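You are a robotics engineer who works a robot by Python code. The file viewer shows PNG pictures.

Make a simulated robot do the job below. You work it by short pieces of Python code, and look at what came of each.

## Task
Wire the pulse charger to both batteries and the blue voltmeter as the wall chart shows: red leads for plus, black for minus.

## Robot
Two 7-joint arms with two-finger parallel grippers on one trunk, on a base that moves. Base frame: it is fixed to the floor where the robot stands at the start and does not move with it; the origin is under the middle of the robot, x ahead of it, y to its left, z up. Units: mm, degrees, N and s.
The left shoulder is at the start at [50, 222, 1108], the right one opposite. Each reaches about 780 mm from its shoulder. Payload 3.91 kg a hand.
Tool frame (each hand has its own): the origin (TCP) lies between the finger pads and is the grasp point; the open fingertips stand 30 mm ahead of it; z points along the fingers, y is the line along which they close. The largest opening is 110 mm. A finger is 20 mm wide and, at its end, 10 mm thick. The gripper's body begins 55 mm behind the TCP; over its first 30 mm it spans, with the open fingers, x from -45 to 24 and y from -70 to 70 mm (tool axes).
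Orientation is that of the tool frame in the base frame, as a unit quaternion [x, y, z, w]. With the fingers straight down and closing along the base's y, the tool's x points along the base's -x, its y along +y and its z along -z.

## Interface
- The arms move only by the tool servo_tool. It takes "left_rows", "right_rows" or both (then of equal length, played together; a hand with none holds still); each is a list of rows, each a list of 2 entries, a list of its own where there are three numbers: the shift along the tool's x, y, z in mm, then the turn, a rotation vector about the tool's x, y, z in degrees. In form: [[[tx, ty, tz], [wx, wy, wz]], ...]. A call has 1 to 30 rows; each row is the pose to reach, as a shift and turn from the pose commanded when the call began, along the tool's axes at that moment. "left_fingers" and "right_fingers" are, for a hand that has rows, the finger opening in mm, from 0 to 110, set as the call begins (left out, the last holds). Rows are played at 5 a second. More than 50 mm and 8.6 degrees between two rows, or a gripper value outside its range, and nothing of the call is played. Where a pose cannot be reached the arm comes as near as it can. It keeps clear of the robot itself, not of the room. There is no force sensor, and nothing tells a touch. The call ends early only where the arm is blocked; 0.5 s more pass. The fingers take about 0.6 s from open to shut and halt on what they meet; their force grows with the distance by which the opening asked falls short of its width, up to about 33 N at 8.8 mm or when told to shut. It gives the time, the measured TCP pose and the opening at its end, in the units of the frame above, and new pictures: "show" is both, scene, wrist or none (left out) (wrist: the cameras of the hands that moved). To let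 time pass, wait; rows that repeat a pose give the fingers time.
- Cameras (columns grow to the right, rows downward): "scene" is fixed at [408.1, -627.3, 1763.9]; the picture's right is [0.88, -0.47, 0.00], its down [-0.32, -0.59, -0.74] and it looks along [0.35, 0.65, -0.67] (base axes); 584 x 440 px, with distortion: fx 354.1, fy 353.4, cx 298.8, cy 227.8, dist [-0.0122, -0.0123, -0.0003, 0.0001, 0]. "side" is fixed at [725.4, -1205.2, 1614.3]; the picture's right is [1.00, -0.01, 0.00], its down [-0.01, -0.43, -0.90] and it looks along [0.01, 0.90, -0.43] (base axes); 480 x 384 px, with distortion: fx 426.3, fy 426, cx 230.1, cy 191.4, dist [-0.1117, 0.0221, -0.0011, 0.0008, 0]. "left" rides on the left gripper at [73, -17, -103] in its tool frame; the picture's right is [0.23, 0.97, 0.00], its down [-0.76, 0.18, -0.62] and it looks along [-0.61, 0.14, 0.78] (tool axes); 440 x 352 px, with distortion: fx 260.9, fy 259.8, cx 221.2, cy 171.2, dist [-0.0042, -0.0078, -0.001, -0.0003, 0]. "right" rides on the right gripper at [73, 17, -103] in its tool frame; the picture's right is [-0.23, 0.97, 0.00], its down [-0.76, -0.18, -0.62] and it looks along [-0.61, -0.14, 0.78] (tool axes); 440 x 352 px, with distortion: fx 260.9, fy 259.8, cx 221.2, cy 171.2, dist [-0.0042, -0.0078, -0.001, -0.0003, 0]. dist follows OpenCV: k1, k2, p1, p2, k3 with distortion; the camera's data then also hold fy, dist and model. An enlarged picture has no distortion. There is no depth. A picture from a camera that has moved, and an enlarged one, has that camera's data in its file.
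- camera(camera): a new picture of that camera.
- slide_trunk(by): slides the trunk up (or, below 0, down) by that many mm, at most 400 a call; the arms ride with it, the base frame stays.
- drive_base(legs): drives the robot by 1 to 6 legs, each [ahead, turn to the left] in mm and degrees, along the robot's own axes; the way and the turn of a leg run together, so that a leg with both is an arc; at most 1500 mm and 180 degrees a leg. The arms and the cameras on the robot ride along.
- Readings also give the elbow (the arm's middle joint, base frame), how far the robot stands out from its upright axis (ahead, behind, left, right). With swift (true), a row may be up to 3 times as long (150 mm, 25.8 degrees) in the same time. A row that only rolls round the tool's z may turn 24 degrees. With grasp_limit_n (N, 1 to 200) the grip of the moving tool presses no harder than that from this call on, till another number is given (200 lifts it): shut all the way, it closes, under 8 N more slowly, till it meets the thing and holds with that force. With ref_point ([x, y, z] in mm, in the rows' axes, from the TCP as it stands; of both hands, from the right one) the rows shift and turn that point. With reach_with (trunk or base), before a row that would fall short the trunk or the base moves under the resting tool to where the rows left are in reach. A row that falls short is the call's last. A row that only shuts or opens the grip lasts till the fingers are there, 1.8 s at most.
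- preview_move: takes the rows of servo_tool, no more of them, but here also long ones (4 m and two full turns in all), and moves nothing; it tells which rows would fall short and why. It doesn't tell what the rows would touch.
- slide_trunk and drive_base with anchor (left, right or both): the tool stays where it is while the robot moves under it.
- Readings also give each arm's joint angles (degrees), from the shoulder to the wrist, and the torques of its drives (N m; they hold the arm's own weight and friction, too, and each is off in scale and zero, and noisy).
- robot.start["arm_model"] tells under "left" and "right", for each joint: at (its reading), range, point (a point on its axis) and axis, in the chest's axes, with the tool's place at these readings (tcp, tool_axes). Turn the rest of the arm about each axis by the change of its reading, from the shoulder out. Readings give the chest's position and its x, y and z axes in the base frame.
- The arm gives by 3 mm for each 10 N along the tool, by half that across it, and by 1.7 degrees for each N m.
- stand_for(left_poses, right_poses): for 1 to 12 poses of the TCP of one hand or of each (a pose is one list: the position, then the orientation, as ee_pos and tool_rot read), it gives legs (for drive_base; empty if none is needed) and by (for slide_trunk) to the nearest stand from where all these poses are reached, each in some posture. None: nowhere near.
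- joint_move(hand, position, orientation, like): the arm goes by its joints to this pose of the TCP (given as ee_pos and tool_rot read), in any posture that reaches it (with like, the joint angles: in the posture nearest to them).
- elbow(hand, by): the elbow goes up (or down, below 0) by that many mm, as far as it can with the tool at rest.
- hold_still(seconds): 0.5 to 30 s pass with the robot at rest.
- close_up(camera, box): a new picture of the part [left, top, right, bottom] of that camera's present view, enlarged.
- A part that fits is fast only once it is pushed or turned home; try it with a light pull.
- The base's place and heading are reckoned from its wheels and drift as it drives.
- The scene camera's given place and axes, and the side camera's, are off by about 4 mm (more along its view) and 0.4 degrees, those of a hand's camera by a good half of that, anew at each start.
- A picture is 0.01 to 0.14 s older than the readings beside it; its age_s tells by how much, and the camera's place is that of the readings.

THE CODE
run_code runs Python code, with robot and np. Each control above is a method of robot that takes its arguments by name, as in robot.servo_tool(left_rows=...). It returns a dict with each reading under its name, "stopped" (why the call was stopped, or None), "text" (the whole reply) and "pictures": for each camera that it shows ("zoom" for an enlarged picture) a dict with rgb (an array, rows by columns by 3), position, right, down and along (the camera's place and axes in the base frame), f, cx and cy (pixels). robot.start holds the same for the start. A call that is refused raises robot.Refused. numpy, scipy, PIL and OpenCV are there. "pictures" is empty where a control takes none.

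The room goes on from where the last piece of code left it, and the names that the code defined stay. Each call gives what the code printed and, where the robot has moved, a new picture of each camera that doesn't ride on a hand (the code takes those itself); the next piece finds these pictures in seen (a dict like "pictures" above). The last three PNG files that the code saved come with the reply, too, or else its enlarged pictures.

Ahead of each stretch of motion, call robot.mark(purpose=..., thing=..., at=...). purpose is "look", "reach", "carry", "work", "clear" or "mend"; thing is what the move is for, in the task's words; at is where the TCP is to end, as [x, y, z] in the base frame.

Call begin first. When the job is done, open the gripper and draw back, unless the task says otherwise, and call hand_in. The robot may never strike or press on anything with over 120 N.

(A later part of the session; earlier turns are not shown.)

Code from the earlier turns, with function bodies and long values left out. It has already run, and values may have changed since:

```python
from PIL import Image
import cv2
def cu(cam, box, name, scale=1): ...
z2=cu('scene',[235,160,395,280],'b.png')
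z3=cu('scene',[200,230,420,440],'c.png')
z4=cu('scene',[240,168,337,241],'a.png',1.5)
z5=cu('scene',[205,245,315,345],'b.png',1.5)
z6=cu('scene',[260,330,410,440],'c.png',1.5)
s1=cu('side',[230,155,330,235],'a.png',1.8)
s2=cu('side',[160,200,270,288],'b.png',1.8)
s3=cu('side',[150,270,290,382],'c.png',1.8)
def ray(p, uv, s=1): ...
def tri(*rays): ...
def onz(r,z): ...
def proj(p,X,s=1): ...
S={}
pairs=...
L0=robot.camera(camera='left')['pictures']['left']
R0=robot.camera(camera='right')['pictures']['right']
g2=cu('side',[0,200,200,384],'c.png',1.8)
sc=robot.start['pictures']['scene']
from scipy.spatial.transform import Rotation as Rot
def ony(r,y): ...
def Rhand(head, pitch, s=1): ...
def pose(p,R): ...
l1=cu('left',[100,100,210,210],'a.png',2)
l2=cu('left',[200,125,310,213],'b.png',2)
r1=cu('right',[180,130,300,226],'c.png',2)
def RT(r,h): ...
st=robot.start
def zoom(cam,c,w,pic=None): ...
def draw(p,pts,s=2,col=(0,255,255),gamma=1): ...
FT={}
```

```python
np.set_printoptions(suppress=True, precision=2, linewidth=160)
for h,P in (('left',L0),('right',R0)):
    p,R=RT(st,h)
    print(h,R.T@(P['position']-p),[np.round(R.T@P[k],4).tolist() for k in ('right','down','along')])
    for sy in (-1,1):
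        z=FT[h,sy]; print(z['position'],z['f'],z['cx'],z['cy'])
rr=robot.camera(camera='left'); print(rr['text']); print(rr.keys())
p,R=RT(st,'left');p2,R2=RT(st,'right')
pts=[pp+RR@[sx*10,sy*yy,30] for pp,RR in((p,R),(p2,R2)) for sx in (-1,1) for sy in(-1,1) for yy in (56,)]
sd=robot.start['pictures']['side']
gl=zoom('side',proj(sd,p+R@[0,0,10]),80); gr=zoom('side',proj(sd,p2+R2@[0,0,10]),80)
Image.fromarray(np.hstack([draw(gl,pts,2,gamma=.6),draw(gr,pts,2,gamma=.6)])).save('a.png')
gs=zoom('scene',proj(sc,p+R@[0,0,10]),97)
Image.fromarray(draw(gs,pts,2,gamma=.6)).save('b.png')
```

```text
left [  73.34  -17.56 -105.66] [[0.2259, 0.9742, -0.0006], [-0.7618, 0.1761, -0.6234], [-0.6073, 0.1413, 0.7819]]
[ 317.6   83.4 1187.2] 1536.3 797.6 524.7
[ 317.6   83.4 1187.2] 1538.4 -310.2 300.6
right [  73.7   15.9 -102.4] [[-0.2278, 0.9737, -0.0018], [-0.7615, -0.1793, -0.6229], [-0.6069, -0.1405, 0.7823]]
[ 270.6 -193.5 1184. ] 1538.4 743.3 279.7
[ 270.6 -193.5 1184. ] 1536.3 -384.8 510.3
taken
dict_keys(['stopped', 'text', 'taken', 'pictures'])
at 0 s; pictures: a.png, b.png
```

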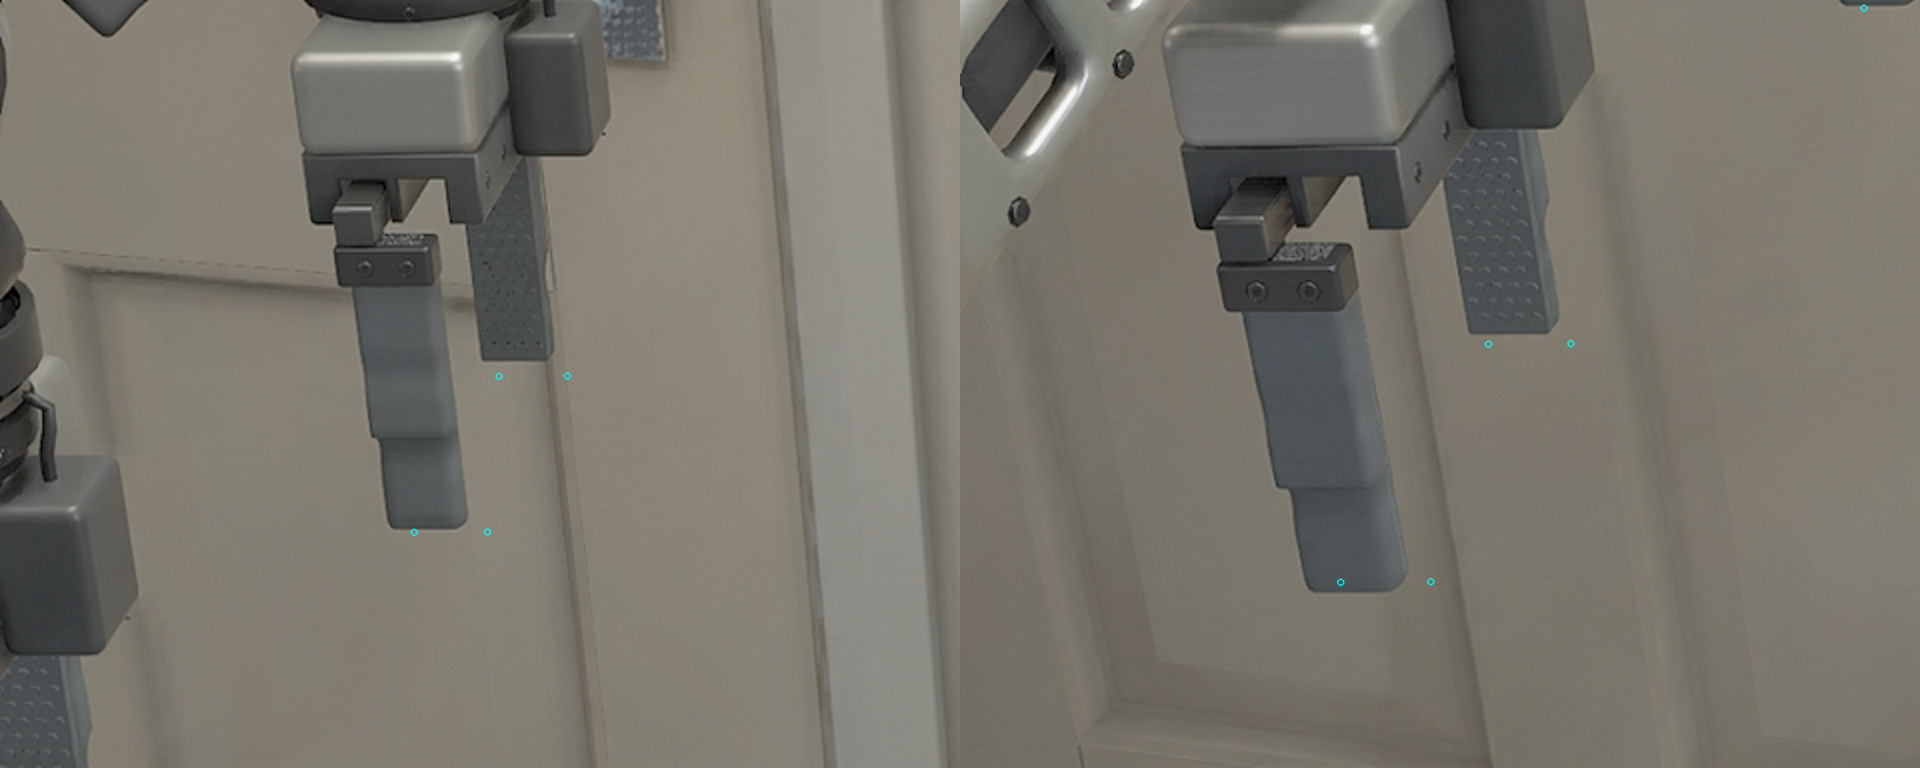

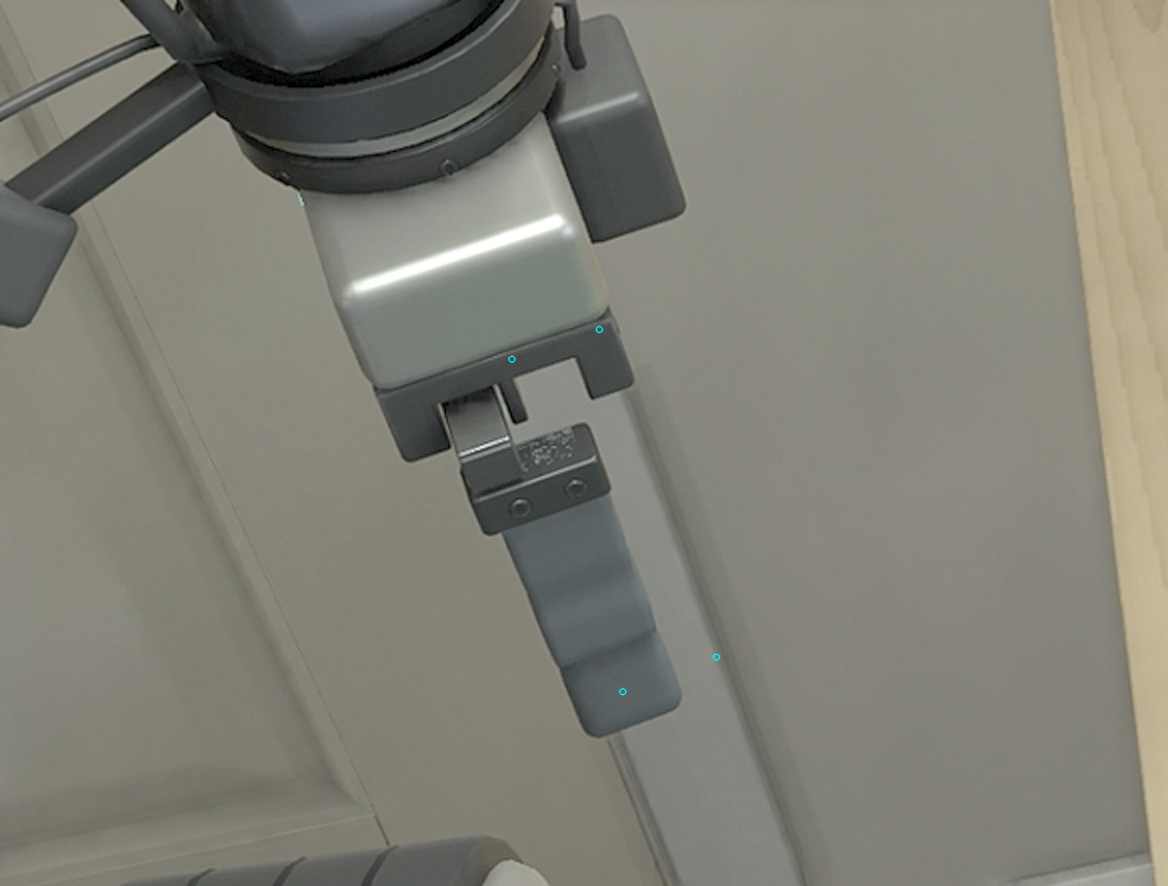

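```python
from scipy.optimize import least_squares
OBS=[]  # (cam, pic, uv, scale, landmark name or fixed point, sigma_mm)
def ob(cam,p,uv,s,lm,sig=0.5): OBS.append((cam,p,np.array(uv,float),s,lm,sig))
for k,(a,b) in pairs.items(): ob('scene',z4,a,1.5,k); ob('side',s1,b,1.8,k)
for k,(a,b) in {'S+':((412,128),(682,106)),'S-':((375,261),(394,252))}.items(): ob('scene',z2,a,1,k,.8); ob('side',s1,b,1.8,k)
for k,(a,b) in {'K1a':((365,644),(95,526)),'K1b':((440,609),(187,526)),'K2a':((391,445),(236,398)),'K2b':((575,514),(368,497)),'R1a':((277,88),(346,118)),'R1b':((339,57),(425,112))}.items():
    ob('scene',z5,a,1.5,k,.7); ob('side',s2,b,1.8,k,.7)
for k,(a,b) in {'R2a':((235,134),(364,100)),'R2b':((285,74),(440,78)),'R3a':((50,308),(118,149)),'R3b':((38,385),(69,189))}.items():
    ob('scene',z6,a,1.5,k,.7); ob('side',s3,b,1.8,k,.7)
ob('left',l1,(465,313),2,'K2a');ob('left',l1,(183,435),2,'K2b');ob('left',l2,(648,500),2,'R1a');ob('left',l2,(612,610),2,'R1b')
ob('right',r1,(392,138),2,'R3b');ob('right',r1,(529,177),2,'R3a');ob('right',r1,(717,489),2,'R2a')
ob('side',gl,(482,359),2,p+R@[10,56,30],.8);ob('side',gl,(548,359),2,p+R@[-10,56,30],.8)
ob('side',gr,(508,333),2,p2+R2@[10,56,30],.8);ob('side',gr,(589,333),2,p2+R2@[-10,56,30],.8)
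ob('scene',gs,(639,724),2,p+R@[0,-64,29],1.2)
for h,pp,RR,dat in (('left',p,R,{-1:((445,115),(445,492)),1:((512,155),(349,464))}),('right',p2,R2,{-1:((371,150),(534,460)),1:((437,112),(433,492))})):
    for sy,(a,b) in dat.items():
        ob(h,FT[h,sy],a,2,pp+RR@[9.7,56*sy,29.7],.7); ob(h,FT[h,sy],b,2,pp+RR@[-9.7,56*sy,29.7],.7)
CE={c:np.zeros(6) for c in ('scene','side','left','right')}
def fix(cam,p,e=None):
    e=CE[cam] if e is None else e
    A=np.column_stack([p['right'],p['down'],p['along']]).astype(float)
    U,_,Vt=np.linalg.svd(A);A=U@Vt
    B=A@Rot.from_rotvec(np.radians(e[3:])).as_matrix()
    q=dict(p); q['position']=np.array(p['position'])+A@e[:3]; q['right'],q['down'],q['along']=B.T
    return q
LM={}
def ba():
    names=sorted({o[4] for o in OBS if isinstance(o[4],str)}); cams=list(CE)
    X0=[tri(*[ray(o[1],o[2],o[3]) for o in OBS if isinstance(o[4],str) and o[4]==n])[0] for n in names]
    def f(x):
        r=[];E={c:x[6*i:6*i+6] for i,c in enumerate(cams)};P=dict(zip(names,x[24:].reshape(-1,3)))
        for c in cams:
            k=1 if c in('scene','side') else .55
            r+=list(E[c]/(k*np.array([3,3,5,.3,.3,.3])))
        for cam,p,uv,s,lm,sig in OBS:
            q=fix(cam,p,E[cam]); X=P[lm] if isinstance(lm,str) else lm
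            d=(X-q['position'])@q['along']
            r+=list((proj(q,X,s)-uv)/s*d/q['f']/sig)
        return np.array(r)
    so=least_squares(f,np.r_[np.zeros(24),np.ravel(X0)])
    for i,c in enumerate(cams): CE[c]=so.x[6*i:6*i+6]
    LM.update(dict(zip(names,so.x[24:].reshape(-1,3))))
    return so
so=ba(); print(CE); print(np.abs(so.fun[24:]).max(), so.fun[24:].std())
for k,v in LM.items(): print(k,v)
```

```text
{'scene': array([ 2.34, -1.85, -2.15,  0.17,  0.39,  0.01]), 'side': array([ 0.16, -1.12,  4.87, -0.2 ,  0.14,  0.01]), 'left': array([ 0.24, -0.49,  0.08, -0.  ,  0.  , -0.05]), 'right': array([-0.35, -0.24, -0.13,  0.08,  0.02, -0.  ])}
1.0456297573922566 0.24632046406952154
D+ [1034.56  523.12  899.28]
D- [1014.9   478.12  899.87]
I+ [861.94 330.33 866.67]
I- [823.31 340.11 865.82]
K1a [551.67 -60.37 784.49]
K1b [589.79 -59.67 783.45]
K2a [604.1   32.3  785.87]
K2b [665.95 -47.46 789.11]
M+ [876.18 391.9  865.51]
M- [837.05 401.02 865.05]
O+ [848.41 270.36 866.28]
O- [809.56 279.85 865.79]
R1a [642.38 286.53 785.87]
R1b [682.65 291.93 786.05]
R2a [ 673.93 -163.51  785.9 ]
R2b [ 713.09 -146.53  786.27]
R3a [ 552.21 -199.76  785.68]
R3b [ 531.81 -231.03  787.1 ]
S+ [1013.75  128.36 1057.2 ]
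S- [ 884.92   -6.42 1057.02]
V+ [828.9  542.9  835.24]
V- [825.18 497.38 836.13]
at 0 s; pictures: none, as the robot has not moved
```

```python
def Z(cam,p,uv,s,z): return onz(ray(fix(cam,p),uv,s),z)
zz=785.5
a=[Z('left',l2,uv,2,zz) for uv in [(650,500),(594,499),(478,497),(430,495),(535,475),(535,523)]]
print('pin',np.linalg.norm(a[0]-a[1]),'body',np.linalg.norm(a[1]-a[2]),'tail',np.linalg.norm(a[2]-a[3]))
q=fix('left',l2); print('dia',48/2*((a[4]-q['position'])@q['along'])/q['f'])
def plen(cam,p,uvs,s,z=781): 
    P=np.array([Z(cam,p,uv,s,z) for uv in uvs]); return np.linalg.norm(np.diff(P,axis=0),axis=1).sum()
print('K1',plen('scene',z5,[(319,547),(240,385),(158,225),(155,200),(165,180),(190,171),(215,176),(235,195),(310,352),(394,515)],1.5))
print('K2',plen('scene',z5,[(449,358),(515,272),(590,155),(650,70),(680,49),(710,53),(723,75),(715,105),(670,200),(620,360),(601,415)],1.5))
print('R1',plen('scene',z5,[(333,146),(420,240),(490,320),(560,405),(595,437),(625,446),(652,435),(660,410),(640,375),(520,273),(440,190),(386,118)],1.5))
print('R2',plen('scene',z6,[(299,217),(400,355),(490,468),(580,580),(650,638),(690,653),(718,637),(726,605),(705,560),(625,478),(520,360),(354,155)],1.5))
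print('R3',plen('scene',z6,[(165,326),(320,352),(520,368),(670,381),(705,400),(719,435),(708,465),(675,475),(490,461),(320,436),(158,407)],1.5))
print('K3',plen('scene',z6,[(716,171),(455,280),(300,355),(270,378),(263,405),(275,435),(305,449),(350,437),(520,357),(765,248)],1.5))
scf=fix('scene',sc)
E=[onz(ray(scf,uv),778) for uv in [(199,201),(214,333),(227,438)]]
e1=Z('scene',z5,(67,0),1.5,778);e2=Z('scene',z5,(144,663),1.5,778);e3=Z('scene',z3,(118,442),1,778);e4=Z('scene',z3,(66,0),1,778)
print(E,e1,e2,e3,e4)
ang=np.degrees(np.arctan2(*(e4-e3)[[1,0]]))-90; print(ang)
U=np.array([np.cos(np.radians(ang)),np.sin(np.radians(ang)),0]);V=np.array([-U[1],U[0],0])
def uvz(X): return np.array([X@U,X@V,X[2]])
def W(u,v,z): return U*u+V*v+np.array([0,0,z])
print([uvz(e) for e in E+[e1,e2,e3,e4]])
for k,v in LM.items(): print(k,uvz(v))
tails={'K1a':(z5,(319,547)),'K1b':(z5,(394,515)),'K2a':(z5,(449,358)),'K2b':(z5,(601,415)),'R1a':(z5,(333,146)),'R1b':(z5,(386,118)),'R2a':(z6,(299,217)),'R2b':(z6,(354,155)),'R3a':(z6,(165,326)),'R3b':(z6,(158,407)),'K3a':(z6,(716,171)),'K3b':(z6,(765,248))}
LM['K3a']=Z('scene',z6,(812,134),1.5,786);LM['K3b']=Z('scene',z6,(859,205),1.5,786)
PL={}
for k,(pp,uv) in tails.items():
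    t=Z('scene',pp,uv,1.5,785); d=uvz(LM[k])-uvz(t); PL[k]=(uvz(LM[k]),np.degrees(np.arctan2(d[1],d[0]))); print(k,PL[k],np.linalg.norm(d))
# shelves
for nm,a,b in (('wrench',(396/2,101/2),((1493-880)/2,103/2)),('yellow',(520/2,180/2),((1633-880)/2,115/2))):
    X,e=tri(ray(fix('left',L0),a),ray(fix('right',R0),b)); print(nm,uvz(X),e)
for z in (0,100,150,200,300,400,450,500): print(z,uvz(onz(ray(fix('right',R0),(220,40)),z)),uvz(onz(ray(fix('right',R0),(220,68)),z)))
```

```text
pin 14.649574739442953 body 30.311040699286174 tail 12.577942333436669
dia 12.397662467118598
K1 535.4785836035567
K2 531.550592086888
R1 545.8158260992598
R2 546.1585545369263
R3 543.9724603565755
K3 544.0277227308627
[array([626.68, 706.82, 778.  ]), array([468.31,  24.36, 778.  ]), array([ 399.65, -278.67,  778.  ])] [559.7  420.52 778.  ] [459.37 -17.07 778.  ] [ 398.6  -283.58  778.  ] [579.29 509.16 778.  ]
-12.840369554921978
[array([453.93, 828.42, 778.  ]), array([451.19, 127.82, 778.  ]), array([ 451.58, -182.89,  778.  ]), array([452.25, 534.39, 778.  ]), array([451.67,  85.45, 778.  ]), array([ 451.65, -187.9 ,  778.  ]), array([451.65, 625.17, 778.  ])]
D+ [892.44 739.95 899.28]
D- [883.26 691.71 899.87]
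I+ [766.98 513.63 866.67]
I- [727.14 514.57 865.82]
K1a [551.3   63.74 784.49]
K1b [588.3   72.9  783.45]
K2a [581.82 165.74 785.87]
K2b [659.84 101.73 789.11]
M+ [767.18 576.82 865.51]
M- [727.   577.02 865.05]
O+ [767.11 452.15 866.28]
O- [727.13 452.77 865.79]
R1a [562.64 422.13 785.87]
R1b [600.7  436.34 786.05]
R2a [693.41  -9.65 785.9 ]
R2b [727.83  15.61 786.27]
R3a [582.8  -72.04 785.68]
R3b [ 569.86 -107.07  787.1 ]
S+ [ 959.87  350.44 1057.2 ]
S- [ 864.22  190.4  1057.02]
V+ [687.52 713.53 835.24]
V- [694.01 668.32 836.13]
K1a (array([551.3 ,  63.74, 784.49]), np.float64(-77.39684722143066)) 57.23664220665287
K1b (array([588.3 ,  72.9 , 783.45]), np.float64(-77.64651054138818)) 55.72376793833745
K2a (array([581.82, 165.74, 785.87]), np.float64(-130.2033842646856)) 59.322356197286645
K2b (array([659.84, 101.73, 789.11]), np.float64(-116.0600694134526)) 60.91746901121706
R1a (array([562.64, 422.13, 785.87]), np.float64(114.44036785597996)) 57.051104205804926
R1b (array([600.7 , 436.34, 786.05]), np.float64(108.36776110863802)) 56.17587366097498
R2a (array([693.41,  -9.65, 785.9 ]), np.float64(109.87133988146985)) 54.17528760856153
R2b (array([727.83,  15.61, 786.27]), np.float64(111.6891262923043)) 56.326353353171655
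R3a (array([582.8 , -72.04, 785.68]), np.float64(155.6986901744731)) 56.12966965680235
R3b (array([ 569.86, -107.07,  787.1 ]), np.float64(155.35413191485205)) 56.72864398280427
K3a (array([978.98, -89.85, 786.  ]), np.float64(4.746808607555468)) 56.33868516072863
K3b (array([ 983.47, -130.77,  786.  ]), np.float64(7.269424615368311)) 55.60579345014449
wrench [553.47 182.98 167.44] [2.7, 2.7]
yellow [593.8  480.69 110.05] [0.7, 0.7]
0 [ 550.84 -132.61    0.  ] [ 663.91 -133.57    0.  ]
100 [ 530.21 -132.29  100.  ] [ 633.73 -133.18  100.  ]
150 [ 519.89 -132.14  150.  ] [ 618.64 -132.98  150.  ]
200 [ 509.58 -131.98  200.  ] [ 603.55 -132.78  200.  ]
300 [ 488.94 -131.66  300.  ] [ 573.37 -132.38  300.  ]
400 [ 468.31 -131.35  400.  ] [ 543.18 -131.99  400.  ]
450 [ 458.   -131.19  450.  ] [ 528.09 -131.79  450.  ]
500 [ 447.68 -131.03  500.  ] [ 513.   -131.59  500.  ]
at 0 s; pictures: none, as the robot has not moved
```

```python
AM=robot.start['arm_model']
def rotm(a,t):
    K=np.array([[0,-a[2],a[1]],[a[2],0,-a[0]],[-a[1],a[0],0]]);return np.eye(3)+np.sin(t)*K+(1-np.cos(t))*K@K
AX={h:np.array(AM[h]['axis'])/np.linalg.norm(AM[h]['axis'],axis=1)[:,None] for h in AM}
PT={h:np.array(AM[h]['point']) for h in AM}; RNG=np.array(AM['left']['range'])
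def fk(h,q):
    R=np.eye(3);t=np.zeros(3);ax=[];pt=[]
    dq=np.radians(np.array(q)-AM[h]['at'])
    for i in range(7):
        ax.append(R@AX[h][i]);pt.append(R@PT[h][i]+t)
        Ri=rotm(AX[h][i],dq[i]); t=t+R@(PT[h][i]-Ri@PT[h][i]); R=R@Ri
    return R@np.array(AM[h]['tcp'])+t, R@np.array(AM[h]['tool_axes']).T, np.array(ax),np.array(pt)
MID=RNG.mean(1);HALF=(RNG[:,1]-RNG[:,0])/2
def ik(h,p,R,q0,it=60,ns=0.0):
    q=np.array(q0,float)
    for k in range(it):
        pp,RR,ax,pt=fk(h,q)
        e=np.r_[(p-pp)/200,Rot.from_matrix(R@RR.T).as_rotvec()]
        J=np.vstack([np.cross(ax,pp-pt).T/200,ax.T])
        Ji=J.T@np.linalg.inv(J@J.T+1e-3*np.eye(6))
        d=Ji@e
        if ns and k<it-6:
            g=-((q-MID)/HALF)**7; d+=(np.eye(7)-np.linalg.pinv(J)@J)@g*ns
        n=np.abs(d).max()
        if n>.35:d*=.35/n
        q=np.clip(q+np.degrees(d),RNG[:,0],RNG[:,1])
        if not ns and np.abs(e).max()<1e-3:break
    pp,RR,ax,pt=fk(h,q)
    return q,np.linalg.norm(p-pp)+200*np.linalg.norm(Rot.from_matrix(R@RR.T).as_rotvec()),pt
def margin(q): return np.minimum(q-RNG[:,0],RNG[:,1]-q).min()
TH=50
def pick_pose(tip,head,th=TH):  # table frame
    R=Rhand(head,th,1); a=np.array([np.cos(np.radians(head)),np.sin(np.radians(head)),0])
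    return tip-a*30-R[:,2]*29,R
def ins_pose(s,head,th=TH,up=0):
    R=Rhand(head,90-th,-1); return s+[0,0,15+up]-R[:,2]*29,R
def tochest(stand,p,R):
    Rz=rotm([0,0,1],np.radians(-stand[2])); return Rz@(p-[stand[0],stand[1],stand[3]]),Rz@R
rng=np.random.default_rng(0)
def best(h,stand,p,R,n=5):
    pc,Rc=tochest(stand,p,R); out=[]
    sh=PT[h][1]; dw=np.linalg.norm(pc-Rc[:,2]*190-sh)
    if dw>590: return None,dw,None
    for i in range(n):
        q0=np.array([70,30,-30,80,0,30,0.])+ (rng.uniform(-1,1,7)*[40,20,50,10,100,50,120] if i else 0)
        q,e,pt=ik(h,pc,Rc,q0,40,.3)
        if e<3: out.append((margin(q),q,pt[3]))
    if not out: return None,dw,None
    o=max(out,key=lambda x:x[0]); return o[1],dw,o[2]
ST={k:uvz(LM[k]) for k in S}
stand=(255,260,0,1170)
for h in('left','right'):
    for k in PL:
        q,dw,el=best(h,stand,*pick_pose(*PL[k]))
        print(h,k,int(dw),None if q is None else (np.round(q).astype(int).tolist(),int(margin(q)),np.round(el).tolist()))
    for k in ['M+','V+','I+','D+','O+','O-','S+','S-']:
        for hd in ((-20,10) if h=='left' else (10,40)):
            q,dw,el=best(h,stand,*ins_pose(ST[k],hd))
            print(h,k,hd,int(dw),None if q is None else (np.round(q).astype(int).tolist(),int(margin(q)),np.round(el).tolist()))
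```

```text
left K1a 393 ([69, 5, -115, 104, 31, -40, -131], 28, [325.0, 233.0, -116.0])
left K1b 409 ([50, 12, -92, 99, -140, 48, 15], 24, [276.0, 266.0, -190.0])
left K2a 480 ([59, 15, -88, 78, -78, 65, -79], 38, [302.0, 282.0, -148.0])
left K2b 530 ([60, 3, -82, 58, -80, 62, -73], 26, [309.0, 218.0, -149.0])
left R1a 448 None
left R1b 460 ([79, 9, -119, 84, 87, -98, 8], 16, [340.0, 252.0, -64.0])
left R2a 819 None
left R2b 820 None
left R3a 790 None
left R3b 811 None
left K3a 802 None
left K3b 841 None
left M+ -20 371 ([27, 74, -47, 109, 52, -29, 23], 34, [106.0, 504.0, -80.0])
left M+ 10 338 ([11, 48, -22, 117, 14, -67, 49], 26, [106.0, 439.0, -198.0])
left V+ -20 407 ([49, 94, -88, 100, -17, 10, 95], 44, [50.0, 521.0, 1.0])
left V+ 10 346 ([28, 92, -68, 115, 1, -31, 97], 28, [60.0, 520.0, -3.0])
left I+ -20 349 ([75, 70, -103, 115, 27, -30, 62], 29, [164.0, 496.0, -34.0])
left I+ 10 331 ([8, 20, -12, 119, -1, -77, 29], 24, [106.0, 319.0, -277.0])
left D+ -20 545 ([44, 44, -9, 51, 72, -61, -47], 49, [215.0, 426.0, -143.0])
left D+ 10 493 ([36, 46, -18, 73, 40, -52, 12], 62, [187.0, 434.0, -159.0])
left O+ -20 339 ([68, 62, -94, 117, 22, -41, 66], 26, [196.0, 475.0, -61.0])
left O+ 10 336 ([8, 6, -16, 118, -14, -79, 25], 26, [111.0, 247.0, -291.0])
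left O- -20 304 ([61, 66, -91, 125, 17, -45, 68], 18, [171.0, 487.0, -66.0])
left O- 10 302 ([1, 6, -16, 126, -16, -80, 25], 18, [74.0, 249.0, -296.0])
left S+ -20 504 ([72, 17, -47, 69, 43, -68, 17], 40, [329.0, 296.0, -74.0])
left S+ 10 517 ([87, 12, -75, 64, 37, -76, 62], 35, [345.0, 267.0, -11.0])
left S- -20 466 ([77, 6, -64, 82, 35, -78, 47], 28, [342.0, 234.0, -60.0])
left S- 10 509 ([86, -7, -76, 67, 31, -92, 77], 15, [343.0, 166.0, -13.0])
right K1a 358 ([80, 10, -127, 113, 69, -99, 9], 16, [339.0, -260.0, -64.0])
right K1b 386 ([81, 10, -126, 105, 70, -98, 2], 17, [341.0, -256.0, -58.0])
right K2a 513 ([76, -1, -115, 66, 100, -100, 19], 15, [336.0, -198.0, -80.0])
right K2b 526 None
right R1a 454 ([50, 12, -81, 86, -99, 59, -51], 34, [278.0, -263.0, -188.0])
right R1b 474 ([53, 9, -82, 80, -98, 55, -49], 31, [288.0, -249.0, -178.0])
right R2a 537 ([55, 49, -70, 55, -66, 85, -114], 30, [226.0, -433.0, -116.0])
right R2b 561 ([64, 39, -83, 42, -59, 85, -118], 30, [269.0, -395.0, -106.0])
right R3a 516 ([64, 52, -92, 64, -72, 96, -146], 18, [229.0, -445.0, -86.0])
right R3b 519 ([62, 56, -89, 64, -73, 98, -150], 17, [213.0, -457.0, -85.0])
right K3a 566 ([56, 30, -55, 38, -118, 37, -4], 36, [276.0, -359.0, -140.0])
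right K3b 584 ([60, 24, -37, 18, -113, 38, -34], 15, [296.0, -334.0, -126.0])
right M+ 10 608 None
right M+ 40 565 None
right V+ 10 705 None
right V+ 40 647 None
right I+ 10 556 None
right I+ 40 518 ([58, -15, -79, 64, 21, -53, 46], 8, [293.0, -128.0, -146.0])
right D+ 10 802 None
right D+ 40 759 None
right O+ 10 508 ([53, -17, -78, 68, 2, -78, 72], 5, [276.0, -116.0, -163.0])
right O+ 40 476 ([67, -1, -91, 79, 27, -51, 58], 21, [323.0, -196.0, -117.0])
right O- 10 486 ([61, -15, -91, 76, 11, -83, 85], 7, [296.0, -125.0, -138.0])
right O- 40 450 ([53, -1, -79, 88, 16, -62, 49], 21, [288.0, -197.0, -178.0])
right S+ 10 567 ([98, -12, -98, 38, -114, 54, -129], 11, [335.0, -142.0, 37.0])
right S+ 40 566 ([92, -3, -83, 38, 85, -46, 1], 20, [346.0, -189.0, 14.0])
right S- 10 415 ([90, 30, -82, 98, 48, -71, 62], 43, [317.0, -355.0, 3.0])
right S- 40 435 ([80, 37, -68, 92, 71, -57, 15], 51, [297.0, -386.0, -35.0])
at 0 s; pictures: none, as the robot has not moved
```

```python
import time
def swivel_best(h,stand,p,R):
    pc,Rc=tochest(stand,p,R); dw=np.linalg.norm(pc-Rc[:,2]*190-PT[h][1])
    if dw>585: return -9,None
    b=(-9,None)
    for q0 in ([70,10,-90,80,-80,60,-60],[70,10,-110,80,80,-80,10],[50,30,-50,80,20,-50,40]):
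        q,e,pt=ik(h,pc,Rc,q0,26,.3)
        if e<3 and margin(q)>b[0]: b=(margin(q),q)
    return b
def mx(h,st3,poses,zs=(1110,1230)):
    return int(max(swivel_best(h,(*st3,z),*P)[0] for z in zs for P in poses))
t0=time.time()
for st3 in [(265,260,0),(265,330,0),(265,260,12),(265,320,10),(265,400,0)]:
    o={}
    for k in('R1a','R1b'): o['L'+k]=(mx('left',st3,[pick_pose(*PL[k],50)]),mx('left',st3,[pick_pose(*PL[k],62)]))
    for k in('K1a','K2b'): o['L'+k]=mx('left',st3,[pick_pose(*PL[k],55)])
    o['LD+']=mx('left',st3,[ins_pose(ST['D+'],10)]);o['LS+']=mx('left',st3,[ins_pose(ST['S+'],-20)]);o['LS-']=mx('left',st3,[ins_pose(ST['S-'],-20)])
    for k in('R2a','R3a','K3a'): o['R'+k]=mx('right',st3,[pick_pose(*PL[k],55)])
    for k in('I+','O+','M+'): o['R'+k]=(mx('right',st3,[ins_pose(ST[k],20)]),mx('right',st3,[ins_pose(ST[k],45)]))
    print(st3,o,int(time.time()-t0))
```

```text
(265, 260, 0) {'LR1a': (18, 24), 'LR1b': (17, 24), 'LK1a': 27, 'LK2b': 29, 'LD+': 67, 'LS+': 50, 'LS-': 34, 'RR2a': 41, 'RR3a': 29, 'RK3a': 48, 'RI+': (0, 12), 'RO+': (13, 24), 'RM+': (-9, -9)} 3
(265, 330, 0) {'LR1a': (15, 23), 'LR1b': (15, 23), 'LK1a': 15, 'LK2b': 15, 'LD+': 64, 'LS+': 39, 'LS-': 20, 'RR2a': 32, 'RR3a': 26, 'RK3a': 33, 'RI+': (15, 26), 'RO+': (27, 38), 'RM+': (1, 13)} 5
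(265, 260, 12) {'LR1a': (15, 22), 'LR1b': (14, 22), 'LK1a': 19, 'LK2b': 10, 'LD+': 62, 'LS+': 28, 'LS-': 17, 'RR2a': 49, 'RR3a': 37, 'RK3a': 58, 'RI+': (15, 28), 'RO+': (27, 39), 'RM+': (1, 15)} 8
(265, 320, 10) {'LR1a': (10, 19), 'LR1b': (11, 20), 'LK1a': 9, 'LK2b': 0, 'LD+': 60, 'LS+': 23, 'LS-': 8, 'RR2a': 41, 'RR3a': 33, 'RK3a': 53, 'RI+': (24, 37), 'RO+': (35, 46), 'RM+': (12, 24)} 10
(265, 400, 0) {'LR1a': (8, 17), 'LR1b': (8, 18), 'LK1a': 2, 'LK2b': -9, 'LD+': 58, 'LS+': 27, 'LS-': 5, 'RR2a': 19, 'RR3a': 21, 'RK3a': -9, 'RI+': (28, 39), 'RO+': (39, 48), 'RM+': (16, 27)} 12
at 0 s; pictures: none, as the robot has not moved
```

```python
from scipy.spatial.transform import Slerp
RW=np.column_stack([U,V,[0,0,1]])   # table frame -> base frame
def rel(p0,R0_,p,R): return [list(map(float,R0_.T@(p-p0))),list(map(float,Rot.from_matrix(R0_.T@R).as_rotvec(degrees=True)))]
def prev_virtual(h,stand,poses):
    p0,R0_=RT(robot.start,h); rows=[]
    for P in poses:
        pc,Rc=tochest(stand,*P); rows.append(rel(p0,R0_,pc+[0,0,1107.8],Rc))
    r=robot.preview_move(**{h+'_rows':rows}); return r
stand=(260,255,9,1180)
Pp=pick_pose(*PL['R1b'],58)
r=prev_virtual('left',stand,[(Pp[0]+[0,0,100],Pp[1]),Pp,(Pp[0]+[0,0,100],Pp[1]),ins_pose(ST['M+'],0,58,80),ins_pose(ST['M+'],0,58)])
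print(r['text']); print({k:v for k,v in r.items() if k!='text'})
def onv(r,v):
    o,d=r; return o+d*(v-o@V)/(d@V)
sdf=fix('side',sd)
for uv in [(135,112),(135,138),(130,122),(143,100),(152,100)]: print(uv,uvz(onv(ray(sdf,uv),830)))
print(uvz(onz(ray(scf,(195,309)),0)),uvz(onz(ray(scf,(178,315)),0)),uvz(onz(ray(scf,(80,352)),0)))
_=cu('side',[95,80,175,150],'a.png',1.5)
_=cu('left',[60,0,440,200],'b.png',2.5)
```

```text
left hand would fall short: row 1, 2, 3 (row 1: joint 7 at its end (1 is at the shoulder); short by 8.0 mm and 3.0 degrees; another posture of the arm reaches the last pose; with reach_with the robot looks for a place from which the rows are in reach)
{'stopped': None, 'left hand would fall short': 'row 1, 2, 3 (row 1: joint 7 at its end (1 is at the shoulder); short by 8.0 mm and 3.0 degrees; another posture of the arm reaches the last pose; with reach_with the robot looks for a place from which the rows are in reach)', 'pictures': {}}
(135, 112) [ 119.4   830.   1072.99]
(135, 138) [106.75 830.   941.62]
(130, 122) [  88.37  830.   1021.83]
(143, 100) [ 165.59  830.   1133.1 ]
(152, 100) [ 210.85  830.   1135.05]
[289.4  831.34   0.  ] [190.72 815.06   0.  ] [-327.57  712.88    0.  ]
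a.png (384, 480, 3) {'position': array([  725.4, -1205.2,  1614.3]), 'right': array([ 1.  , -0.01,  0.  ]), 'down': array([-0.01, -0.43, -0.9 ]), 'along': array([ 0.01,  0.9 , -0.43]), 'f': np.float64(2275.1), 'cx': np.float64(754.9), 'cy': np.float64(605.7), 'age_s': np.float64(0.111), 'rgb': None}
b.png (351, 440, 3) {'position': array([ 317.6,   83.4, 1187.2]), 'right': array([-0.23,  0.97, -0.  ]), 'down': array([0.76, 0.18, 0.62]), 'along': array([ 0.61,  0.14, -0.78]), 'f': np.float64(298.6), 'cx': np.float64(185.6), 'cy': np.float64(213.3), 'age_s': np.float64(0.094), 'rgb': None}
at 0 s; pictures: scene, side, a.png, b.png
```

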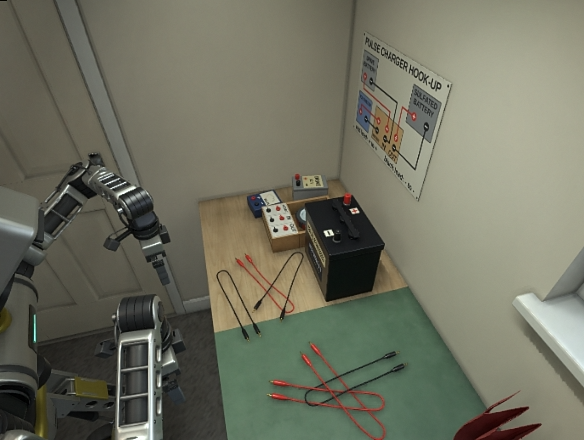

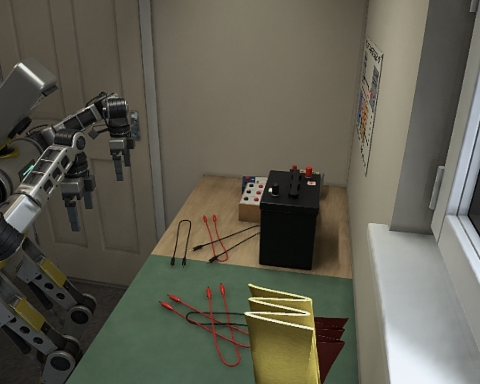

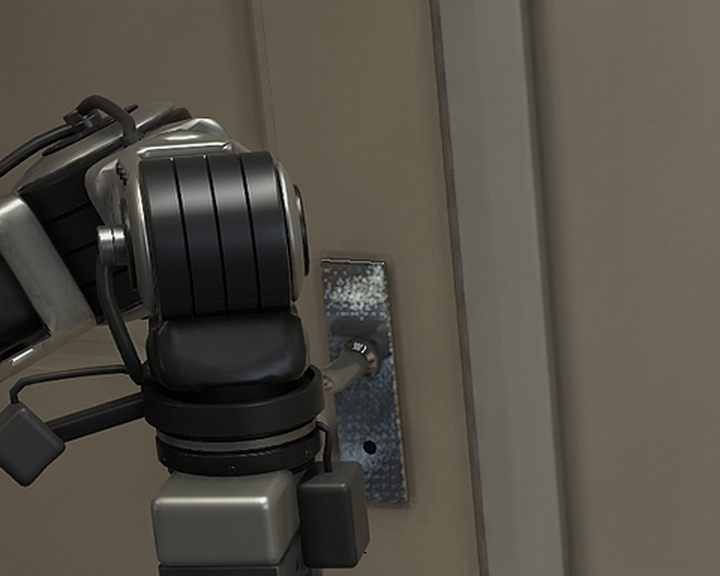

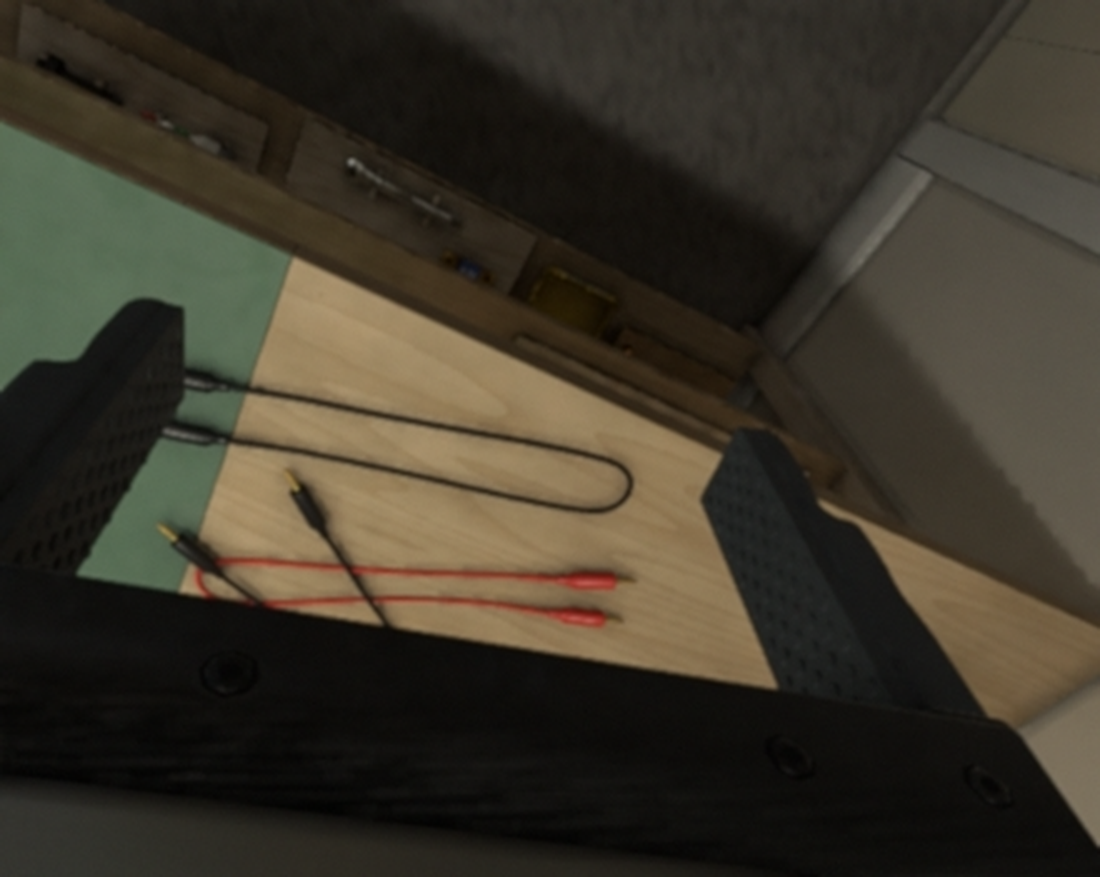

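```python
def interp(P0,P1,n):
    sl=Slerp([0,1],Rot.from_matrix([P0[1],P1[1]]))
    return [(P0[0]+(P1[0]-P0[0])*t,sl(t).as_matrix()) for t in np.arange(1,n+1)/n]
def el_world(stand,el): return rotm([0,0,1],np.radians(stand[2]))@el+[stand[0],stand[1],stand[3]]
def simpath(h,stand,q,poses,names=None):
    for i,P in enumerate(poses):
        m=999;emax=0
        seq=[P] if i==0 else interp(poses[i-1],P,8)
        for Q in seq:
            q,e,pt=ik(h,*tochest(stand,*Q),q,40 if i==0 else 12,.3); m=min(m,margin(q));emax=max(emax,e)
        print('  ',names[i] if names else i,np.round(q).astype(int).tolist(),'m',int(m),'e',round(emax,1),'elbow',np.round(el_world(stand,pt[3])))
    return q
def upz(P,d): return (P[0]+[0,0,d],P[1])
for z in (1108,1170,1230):
    stand=(260,255,9,z); print(z)
    Pb=pick_pose(*PL['R1b'],56);Pa=pick_pose(*PL['R1a'],56);Pk=pick_pose(*PL['K2a'],50)
    simpath('left',stand,[70,10,-110,80,80,-80,10],[upz(Pb,60),Pb,upz(Pb,80),ins_pose(ST['M+'],10,56),upz(Pa,80),Pa,upz(Pa,100),ins_pose(ST['V+'],20,56),upz(Pk,100),Pk],'pre b up M+ pre a up V+ pre K2a'.split())
def drive_end(legs,u=0.7,v=1.4,h=12.84):
    tr=[]
    for d,a in legs:
        for i in range(40):
            h+=a/80;u+=d/40*np.cos(np.radians(h));v+=d/40*np.sin(np.radians(h));h+=a/80;tr.append((u,v,h))
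    return np.array(tr)
so=least_squares(lambda x: drive_end([[0,x[0]],[x[1],0],[200,9-12.84-x[0]]])[-1,:2]-[260,255],[40,180])
legs=[[0,round(so.x[0],1)],[round(so.x[1],1),0],[200,round(9-12.84-so.x[0],1)]]; tr=drive_end(legs); hh=np.radians(tr[:,2])
print(legs,tr[-1],'knee u',(tr[:,0]+208*np.cos(hh)+155*np.sin(hh)).max(),'elbow v',(tr[:,1]+288*np.sin(hh)+365*np.cos(hh)+60).max())
```

```text
1108
   pre [101, 5, -118, 94, 103, -96, 3] m 18 e 0.0 elbow [ 564.  535. 1158.]
   b [91, 4, -118, 90, 94, -96, 4] m 18 e 0.0 elbow [ 569.  533. 1104.]
   up [105, 5, -118, 95, 105, -97, 3] m 17 e 0.0 elbow [ 561.  536. 1174.]
   M+ [73, 60, -92, 118, 18, -60, 82] m 24 e 0.0 elbow [ 394.  751. 1059.]
   pre [103, 6, -115, 100, 108, -98, 13] m 16 e 0.0 elbow [ 562.  539. 1166.]
   a [91, 4, -118, 94, 98, -95, 14] m 18 e 0.0 elbow [ 569.  531. 1104.]
   up [108, 5, -116, 100, 112, -97, 12] m 18 e 0.0 elbow [ 556.  535. 1191.]
   V+ [68, 82, -95, 121, 10, -48, 89] m 14 e 0.0 elbow [ 283.  780. 1084.]
   pre [75, 8, -81, 85, 111, -78, 113] m 16 e 0.0 elbow [ 555.  550. 1033.]
   K2a [64, 7, -84, 77, 103, -74, 104] m 29 e 0.0 elbow [537. 539. 978.]
1170
   pre [90, 4, -118, 90, 93, -96, 4] m 19 e 0.0 elbow [ 568.  534. 1163.]
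   b [80, 4, -117, 83, 84, -95, 3] m 19 e 0.0 elbow [ 563.  529. 1108.]
   up [94, 5, -118, 92, 96, -96, 4] m 18 e 0.0 elbow [ 568.  535. 1180.]
   M+ [60, 57, -88, 112, 8, -56, 85] m 24 e 0.0 elbow [ 392.  742. 1082.]
   pre [92, 5, -115, 96, 98, -98, 15] m 17 e 0.0 elbow [ 568.  538. 1170.]
   a [80, 3, -118, 87, 88, -95, 13] m 19 e 0.0 elbow [ 563.  528. 1107.]
   up [97, 5, -117, 97, 103, -96, 14] m 19 e 0.0 elbow [ 567.  535. 1197.]
   V+ [54, 77, -91, 113, -3, -46, 99] m 19 e 0.0 elbow [ 300.  775. 1118.]
   pre [65, 7, -79, 81, 102, -79, 109] m 21 e 0.0 elbow [ 540.  542. 1048.]
   K2a [56, 4, -83, 69, 97, -73, 97] m 27 e 0.0 elbow [ 521.  523. 1007.]
1230
   pre [79, 4, -117, 83, 83, -96, 3] m 19 e 0.0 elbow [ 562.  530. 1166.]
   b [68, 2, -114, 73, 74, -95, -1] m 19 e 0.0 elbow [ 546.  519. 1113.]
   up [83, 4, -117, 85, 86, -96, 3] m 18 e 0.0 elbow [ 565.  533. 1182.]
   M+ [49, 53, -83, 104, -2, -52, 87] m 25 e 0.0 elbow [ 388.  727. 1103.]
   pre [80, 5, -114, 90, 88, -98, 13] m 16 e 0.0 elbow [ 562.  536. 1172.]
   a [68, 2, -116, 78, 78, -95, 9] m 19 e 0.0 elbow [ 546.  520. 1112.]
   up [86, 4, -117, 92, 93, -96, 14] m 18 e 0.0 elbow [ 567.  533. 1200.]
   V+ [41, 70, -85, 104, -13, -44, 105] m 25 e 0.0 elbow [ 312.  765. 1141.]
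   pre [56, 5, -76, 75, 94, -79, 103] m 27 e 0.0 elbow [ 520.  528. 1067.]
   K2a [50, 0, -82, 57, 93, -72, 88] m 22 e 0.0 elbow [ 504.  498. 1040.]
[[0, np.float64(44.1)], [np.float64(176.5), 0], [200, np.float64(-47.9)]] [259.9  255.08   9.04] knee u 489.66773066859935 elbow v 748.1682551053902
at 0 s; pictures: none, as the robot has not moved
```

```python
Pb=pick_pose(*PL['R1b'],56)
robot.mark(purpose='reach',thing='red lead',at=[float(x) for x in RW@Pb[0]])
r=robot.slide_trunk(by=90); print(r['stopped'])
r=robot.drive_base(legs=[[0,44.1],[176.5,0],[200,-47.9]]); print(r['text'])
CUR=r
```

```text
None
clock: 11.5
left_ee_pos: [677.3, 302.9, 1172.8]
left_tool_rot: [-0.011, 1.0, 0.0, 0.0]
left_opening: 109.9
left_joint angles: [114.1, 32.4, -87.9, 102.6, -66.6, 99.8, -107.3]
left_joint torques: [15.13, -1.05, 4.42, -2.45, 0.27, -0.06, -0.03]
left_elbow: [572.7, 565.1, 1304.3]
right_ee_pos: [637.7, -9.8, 1171.5]
right_tool_rot: [-0.009, 1.0, 0.001, 0.0]
right_opening: 110.1
right_joint angles: [97.7, 52.6, -64.3, 117.7, -69.5, 115.3, -109.2]
right_joint torques: [8.82, -1.45, 4.04, -0.86, 0.09, 0.15, -0.07]
right_elbow: [539.5, -247.7, 1231.6]
trunk travel left (down, up): [-440.0, 43.0]
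robot x, y, heading: [292.6, 197.1, 1.2]
stands out: [436.0, 293.0, 423.0, 516.0]
chest position: [289.3, 194.6, 1197.3]
chest axes: [[0.9998, 0.0184, 0.0], [-0.0184, 0.9998, 0.0], [0.0, 0.0, 1.0]]
stopped in leg 3: the robot was blocked (the scanner: something stands in the base's way); the commanded pose is now the measured one
at 12 s; pictures: scene, side
```

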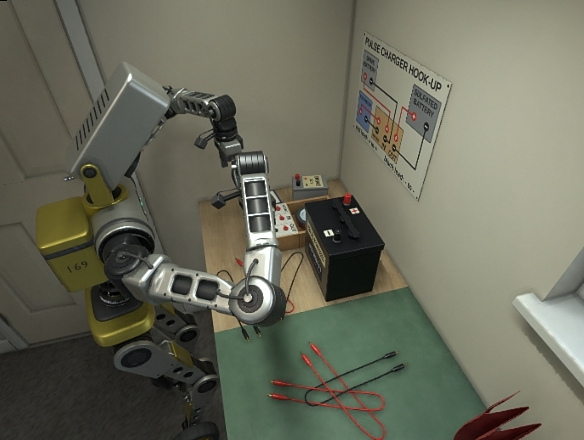

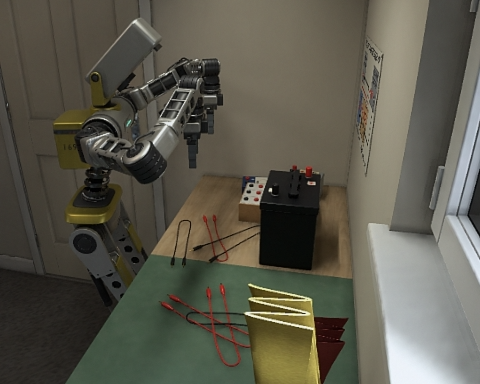

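```python
L1=robot.camera(camera='left')['pictures']['left']; R1=robot.camera(camera='right')['pictures']['right']
socks=[LM[k] for k in S]
Image.fromarray(np.hstack([draw(fix('left',L1),list(LM.values()),2),draw(fix('right',R1),list(LM.values()),2)])).save('a.png')
for h,P in (('left',L1),('right',R1)):
    p,R=RT(CUR,h)
    print(h,R.T@(P['position']-p),[np.round(R.T@P[k],4).tolist() for k in ('right','down','along')])
```

```text
left [  72.28  -16.41 -103.6 ] [[0.2253, 0.9742, -0.0005], [-0.7621, 0.176, -0.6231], [-0.607, 0.1408, 0.7821]]
right [  74.31   17.15 -102.87] [[-0.2261, 0.9741, 0.0022], [-0.7621, -0.1756, -0.6232], [-0.6067, -0.1425, 0.782]]
at 12 s; pictures: a.png
```

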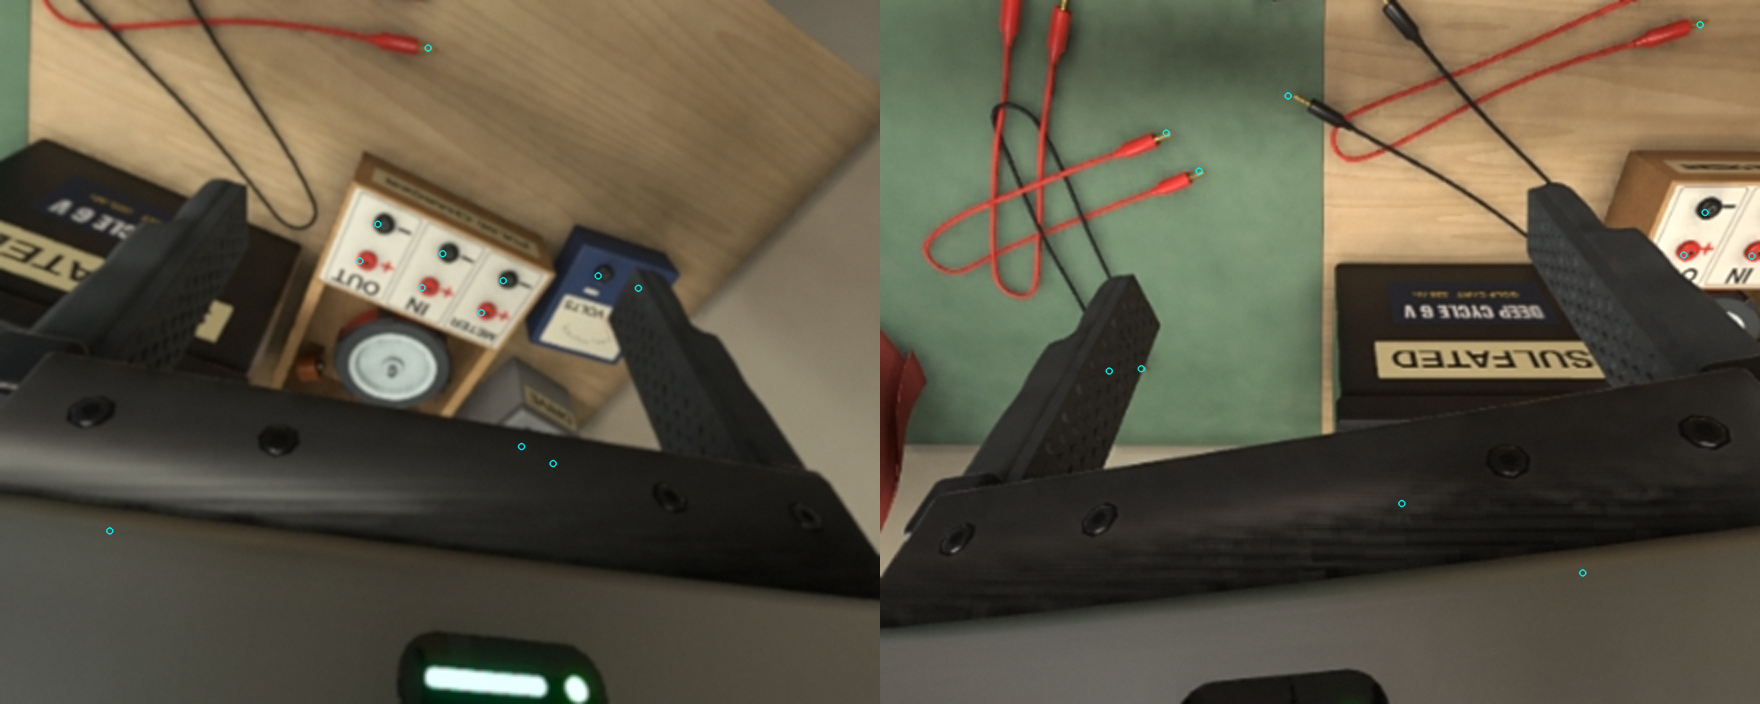

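```python
r=robot.hold_still(seconds=0.5); print(r['text']); CUR=r
L1b=robot.camera(camera='left')['pictures']['left']; R1b=robot.camera(camera='right')['pictures']['right']
print(L1['position'],L1b['position'],R1['position'],R1b['position'])
for h,P in (('left',L1b),('right',R1b)):
    p,R=RT(CUR,h)
    print(h,R.T@(P['position']-p),[np.round(R.T@P[k],4).tolist() for k in ('right','down','along')])
l3=zoom('left',(218,133),100); l4=zoom('left',(195,28),74); l5=zoom('left',(295,140),74)
r2=zoom('right',(170,65),110); r3=zoom('right',(400,110),74); r4=zoom('right',(400,25),74)
def sheet(name,items,s=2,gamma=1):
    Image.fromarray(np.hstack([draw(fix(c,p),pts,s,gamma=gamma) for c,p,pts in items])).save(name)
sheet('a.png',[('left',l3,[]),('left',l4,[])]);sheet('b.png',[('left',l5,[]),('right',r2,[])]);sheet('c.png',[('right',r3,[]),('right',r4,[])])
```

```text
clock: 12.1
left_ee_pos: [677.3, 302.9, 1172.8]
left_tool_rot: [-0.011, 1.0, 0.0, 0.0]
left_opening: 109.9
left_joint angles: [114.1, 32.4, -87.9, 102.6, -66.6, 99.8, -107.3]
left_joint torques: [15.14, -0.97, 4.54, -2.37, 0.27, -0.06, -0.04]
left_elbow: [572.7, 565.1, 1304.3]
right_ee_pos: [637.7, -9.8, 1171.5]
right_tool_rot: [-0.009, 1.0, 0.001, 0.0]
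right_opening: 110.1
right_joint angles: [97.7, 52.6, -64.3, 117.7, -69.5, 115.3, -109.2]
right_joint torques: [8.9, -1.61, 3.99, -0.87, 0.04, 0.14, -0.11]
right_elbow: [539.0, -246.9, 1234.0]
trunk travel left (down, up): [-440.0, 43.0]
robot x, y, heading: [292.6, 197.1, 1.2]
stands out: [436.0, 293.0, 423.0, 516.0]
chest position: [289.3, 194.6, 1197.3]
chest axes: [[0.9998, 0.0184, 0.0], [-0.0184, 0.9998, 0.0], [0.0, 0.0, 1.0]]
[ 605.4  284.9 1276.4] [ 605.4  284.9 1276.5] [ 563.1    5.8 1274.4] [ 563.1    5.8 1274.4]
left [  72.28  -16.41 -103.7 ] [[0.2253, 0.9742, -0.0005], [-0.7621, 0.176, -0.6232], [-0.6071, 0.1408, 0.7821]]
right [  74.31   17.15 -102.87] [[-0.2261, 0.9741, 0.0022], [-0.7621, -0.1756, -0.6232], [-0.6067, -0.1425, 0.782]]
at 12 s; pictures: scene, side, a.png, b.png, c.png
```

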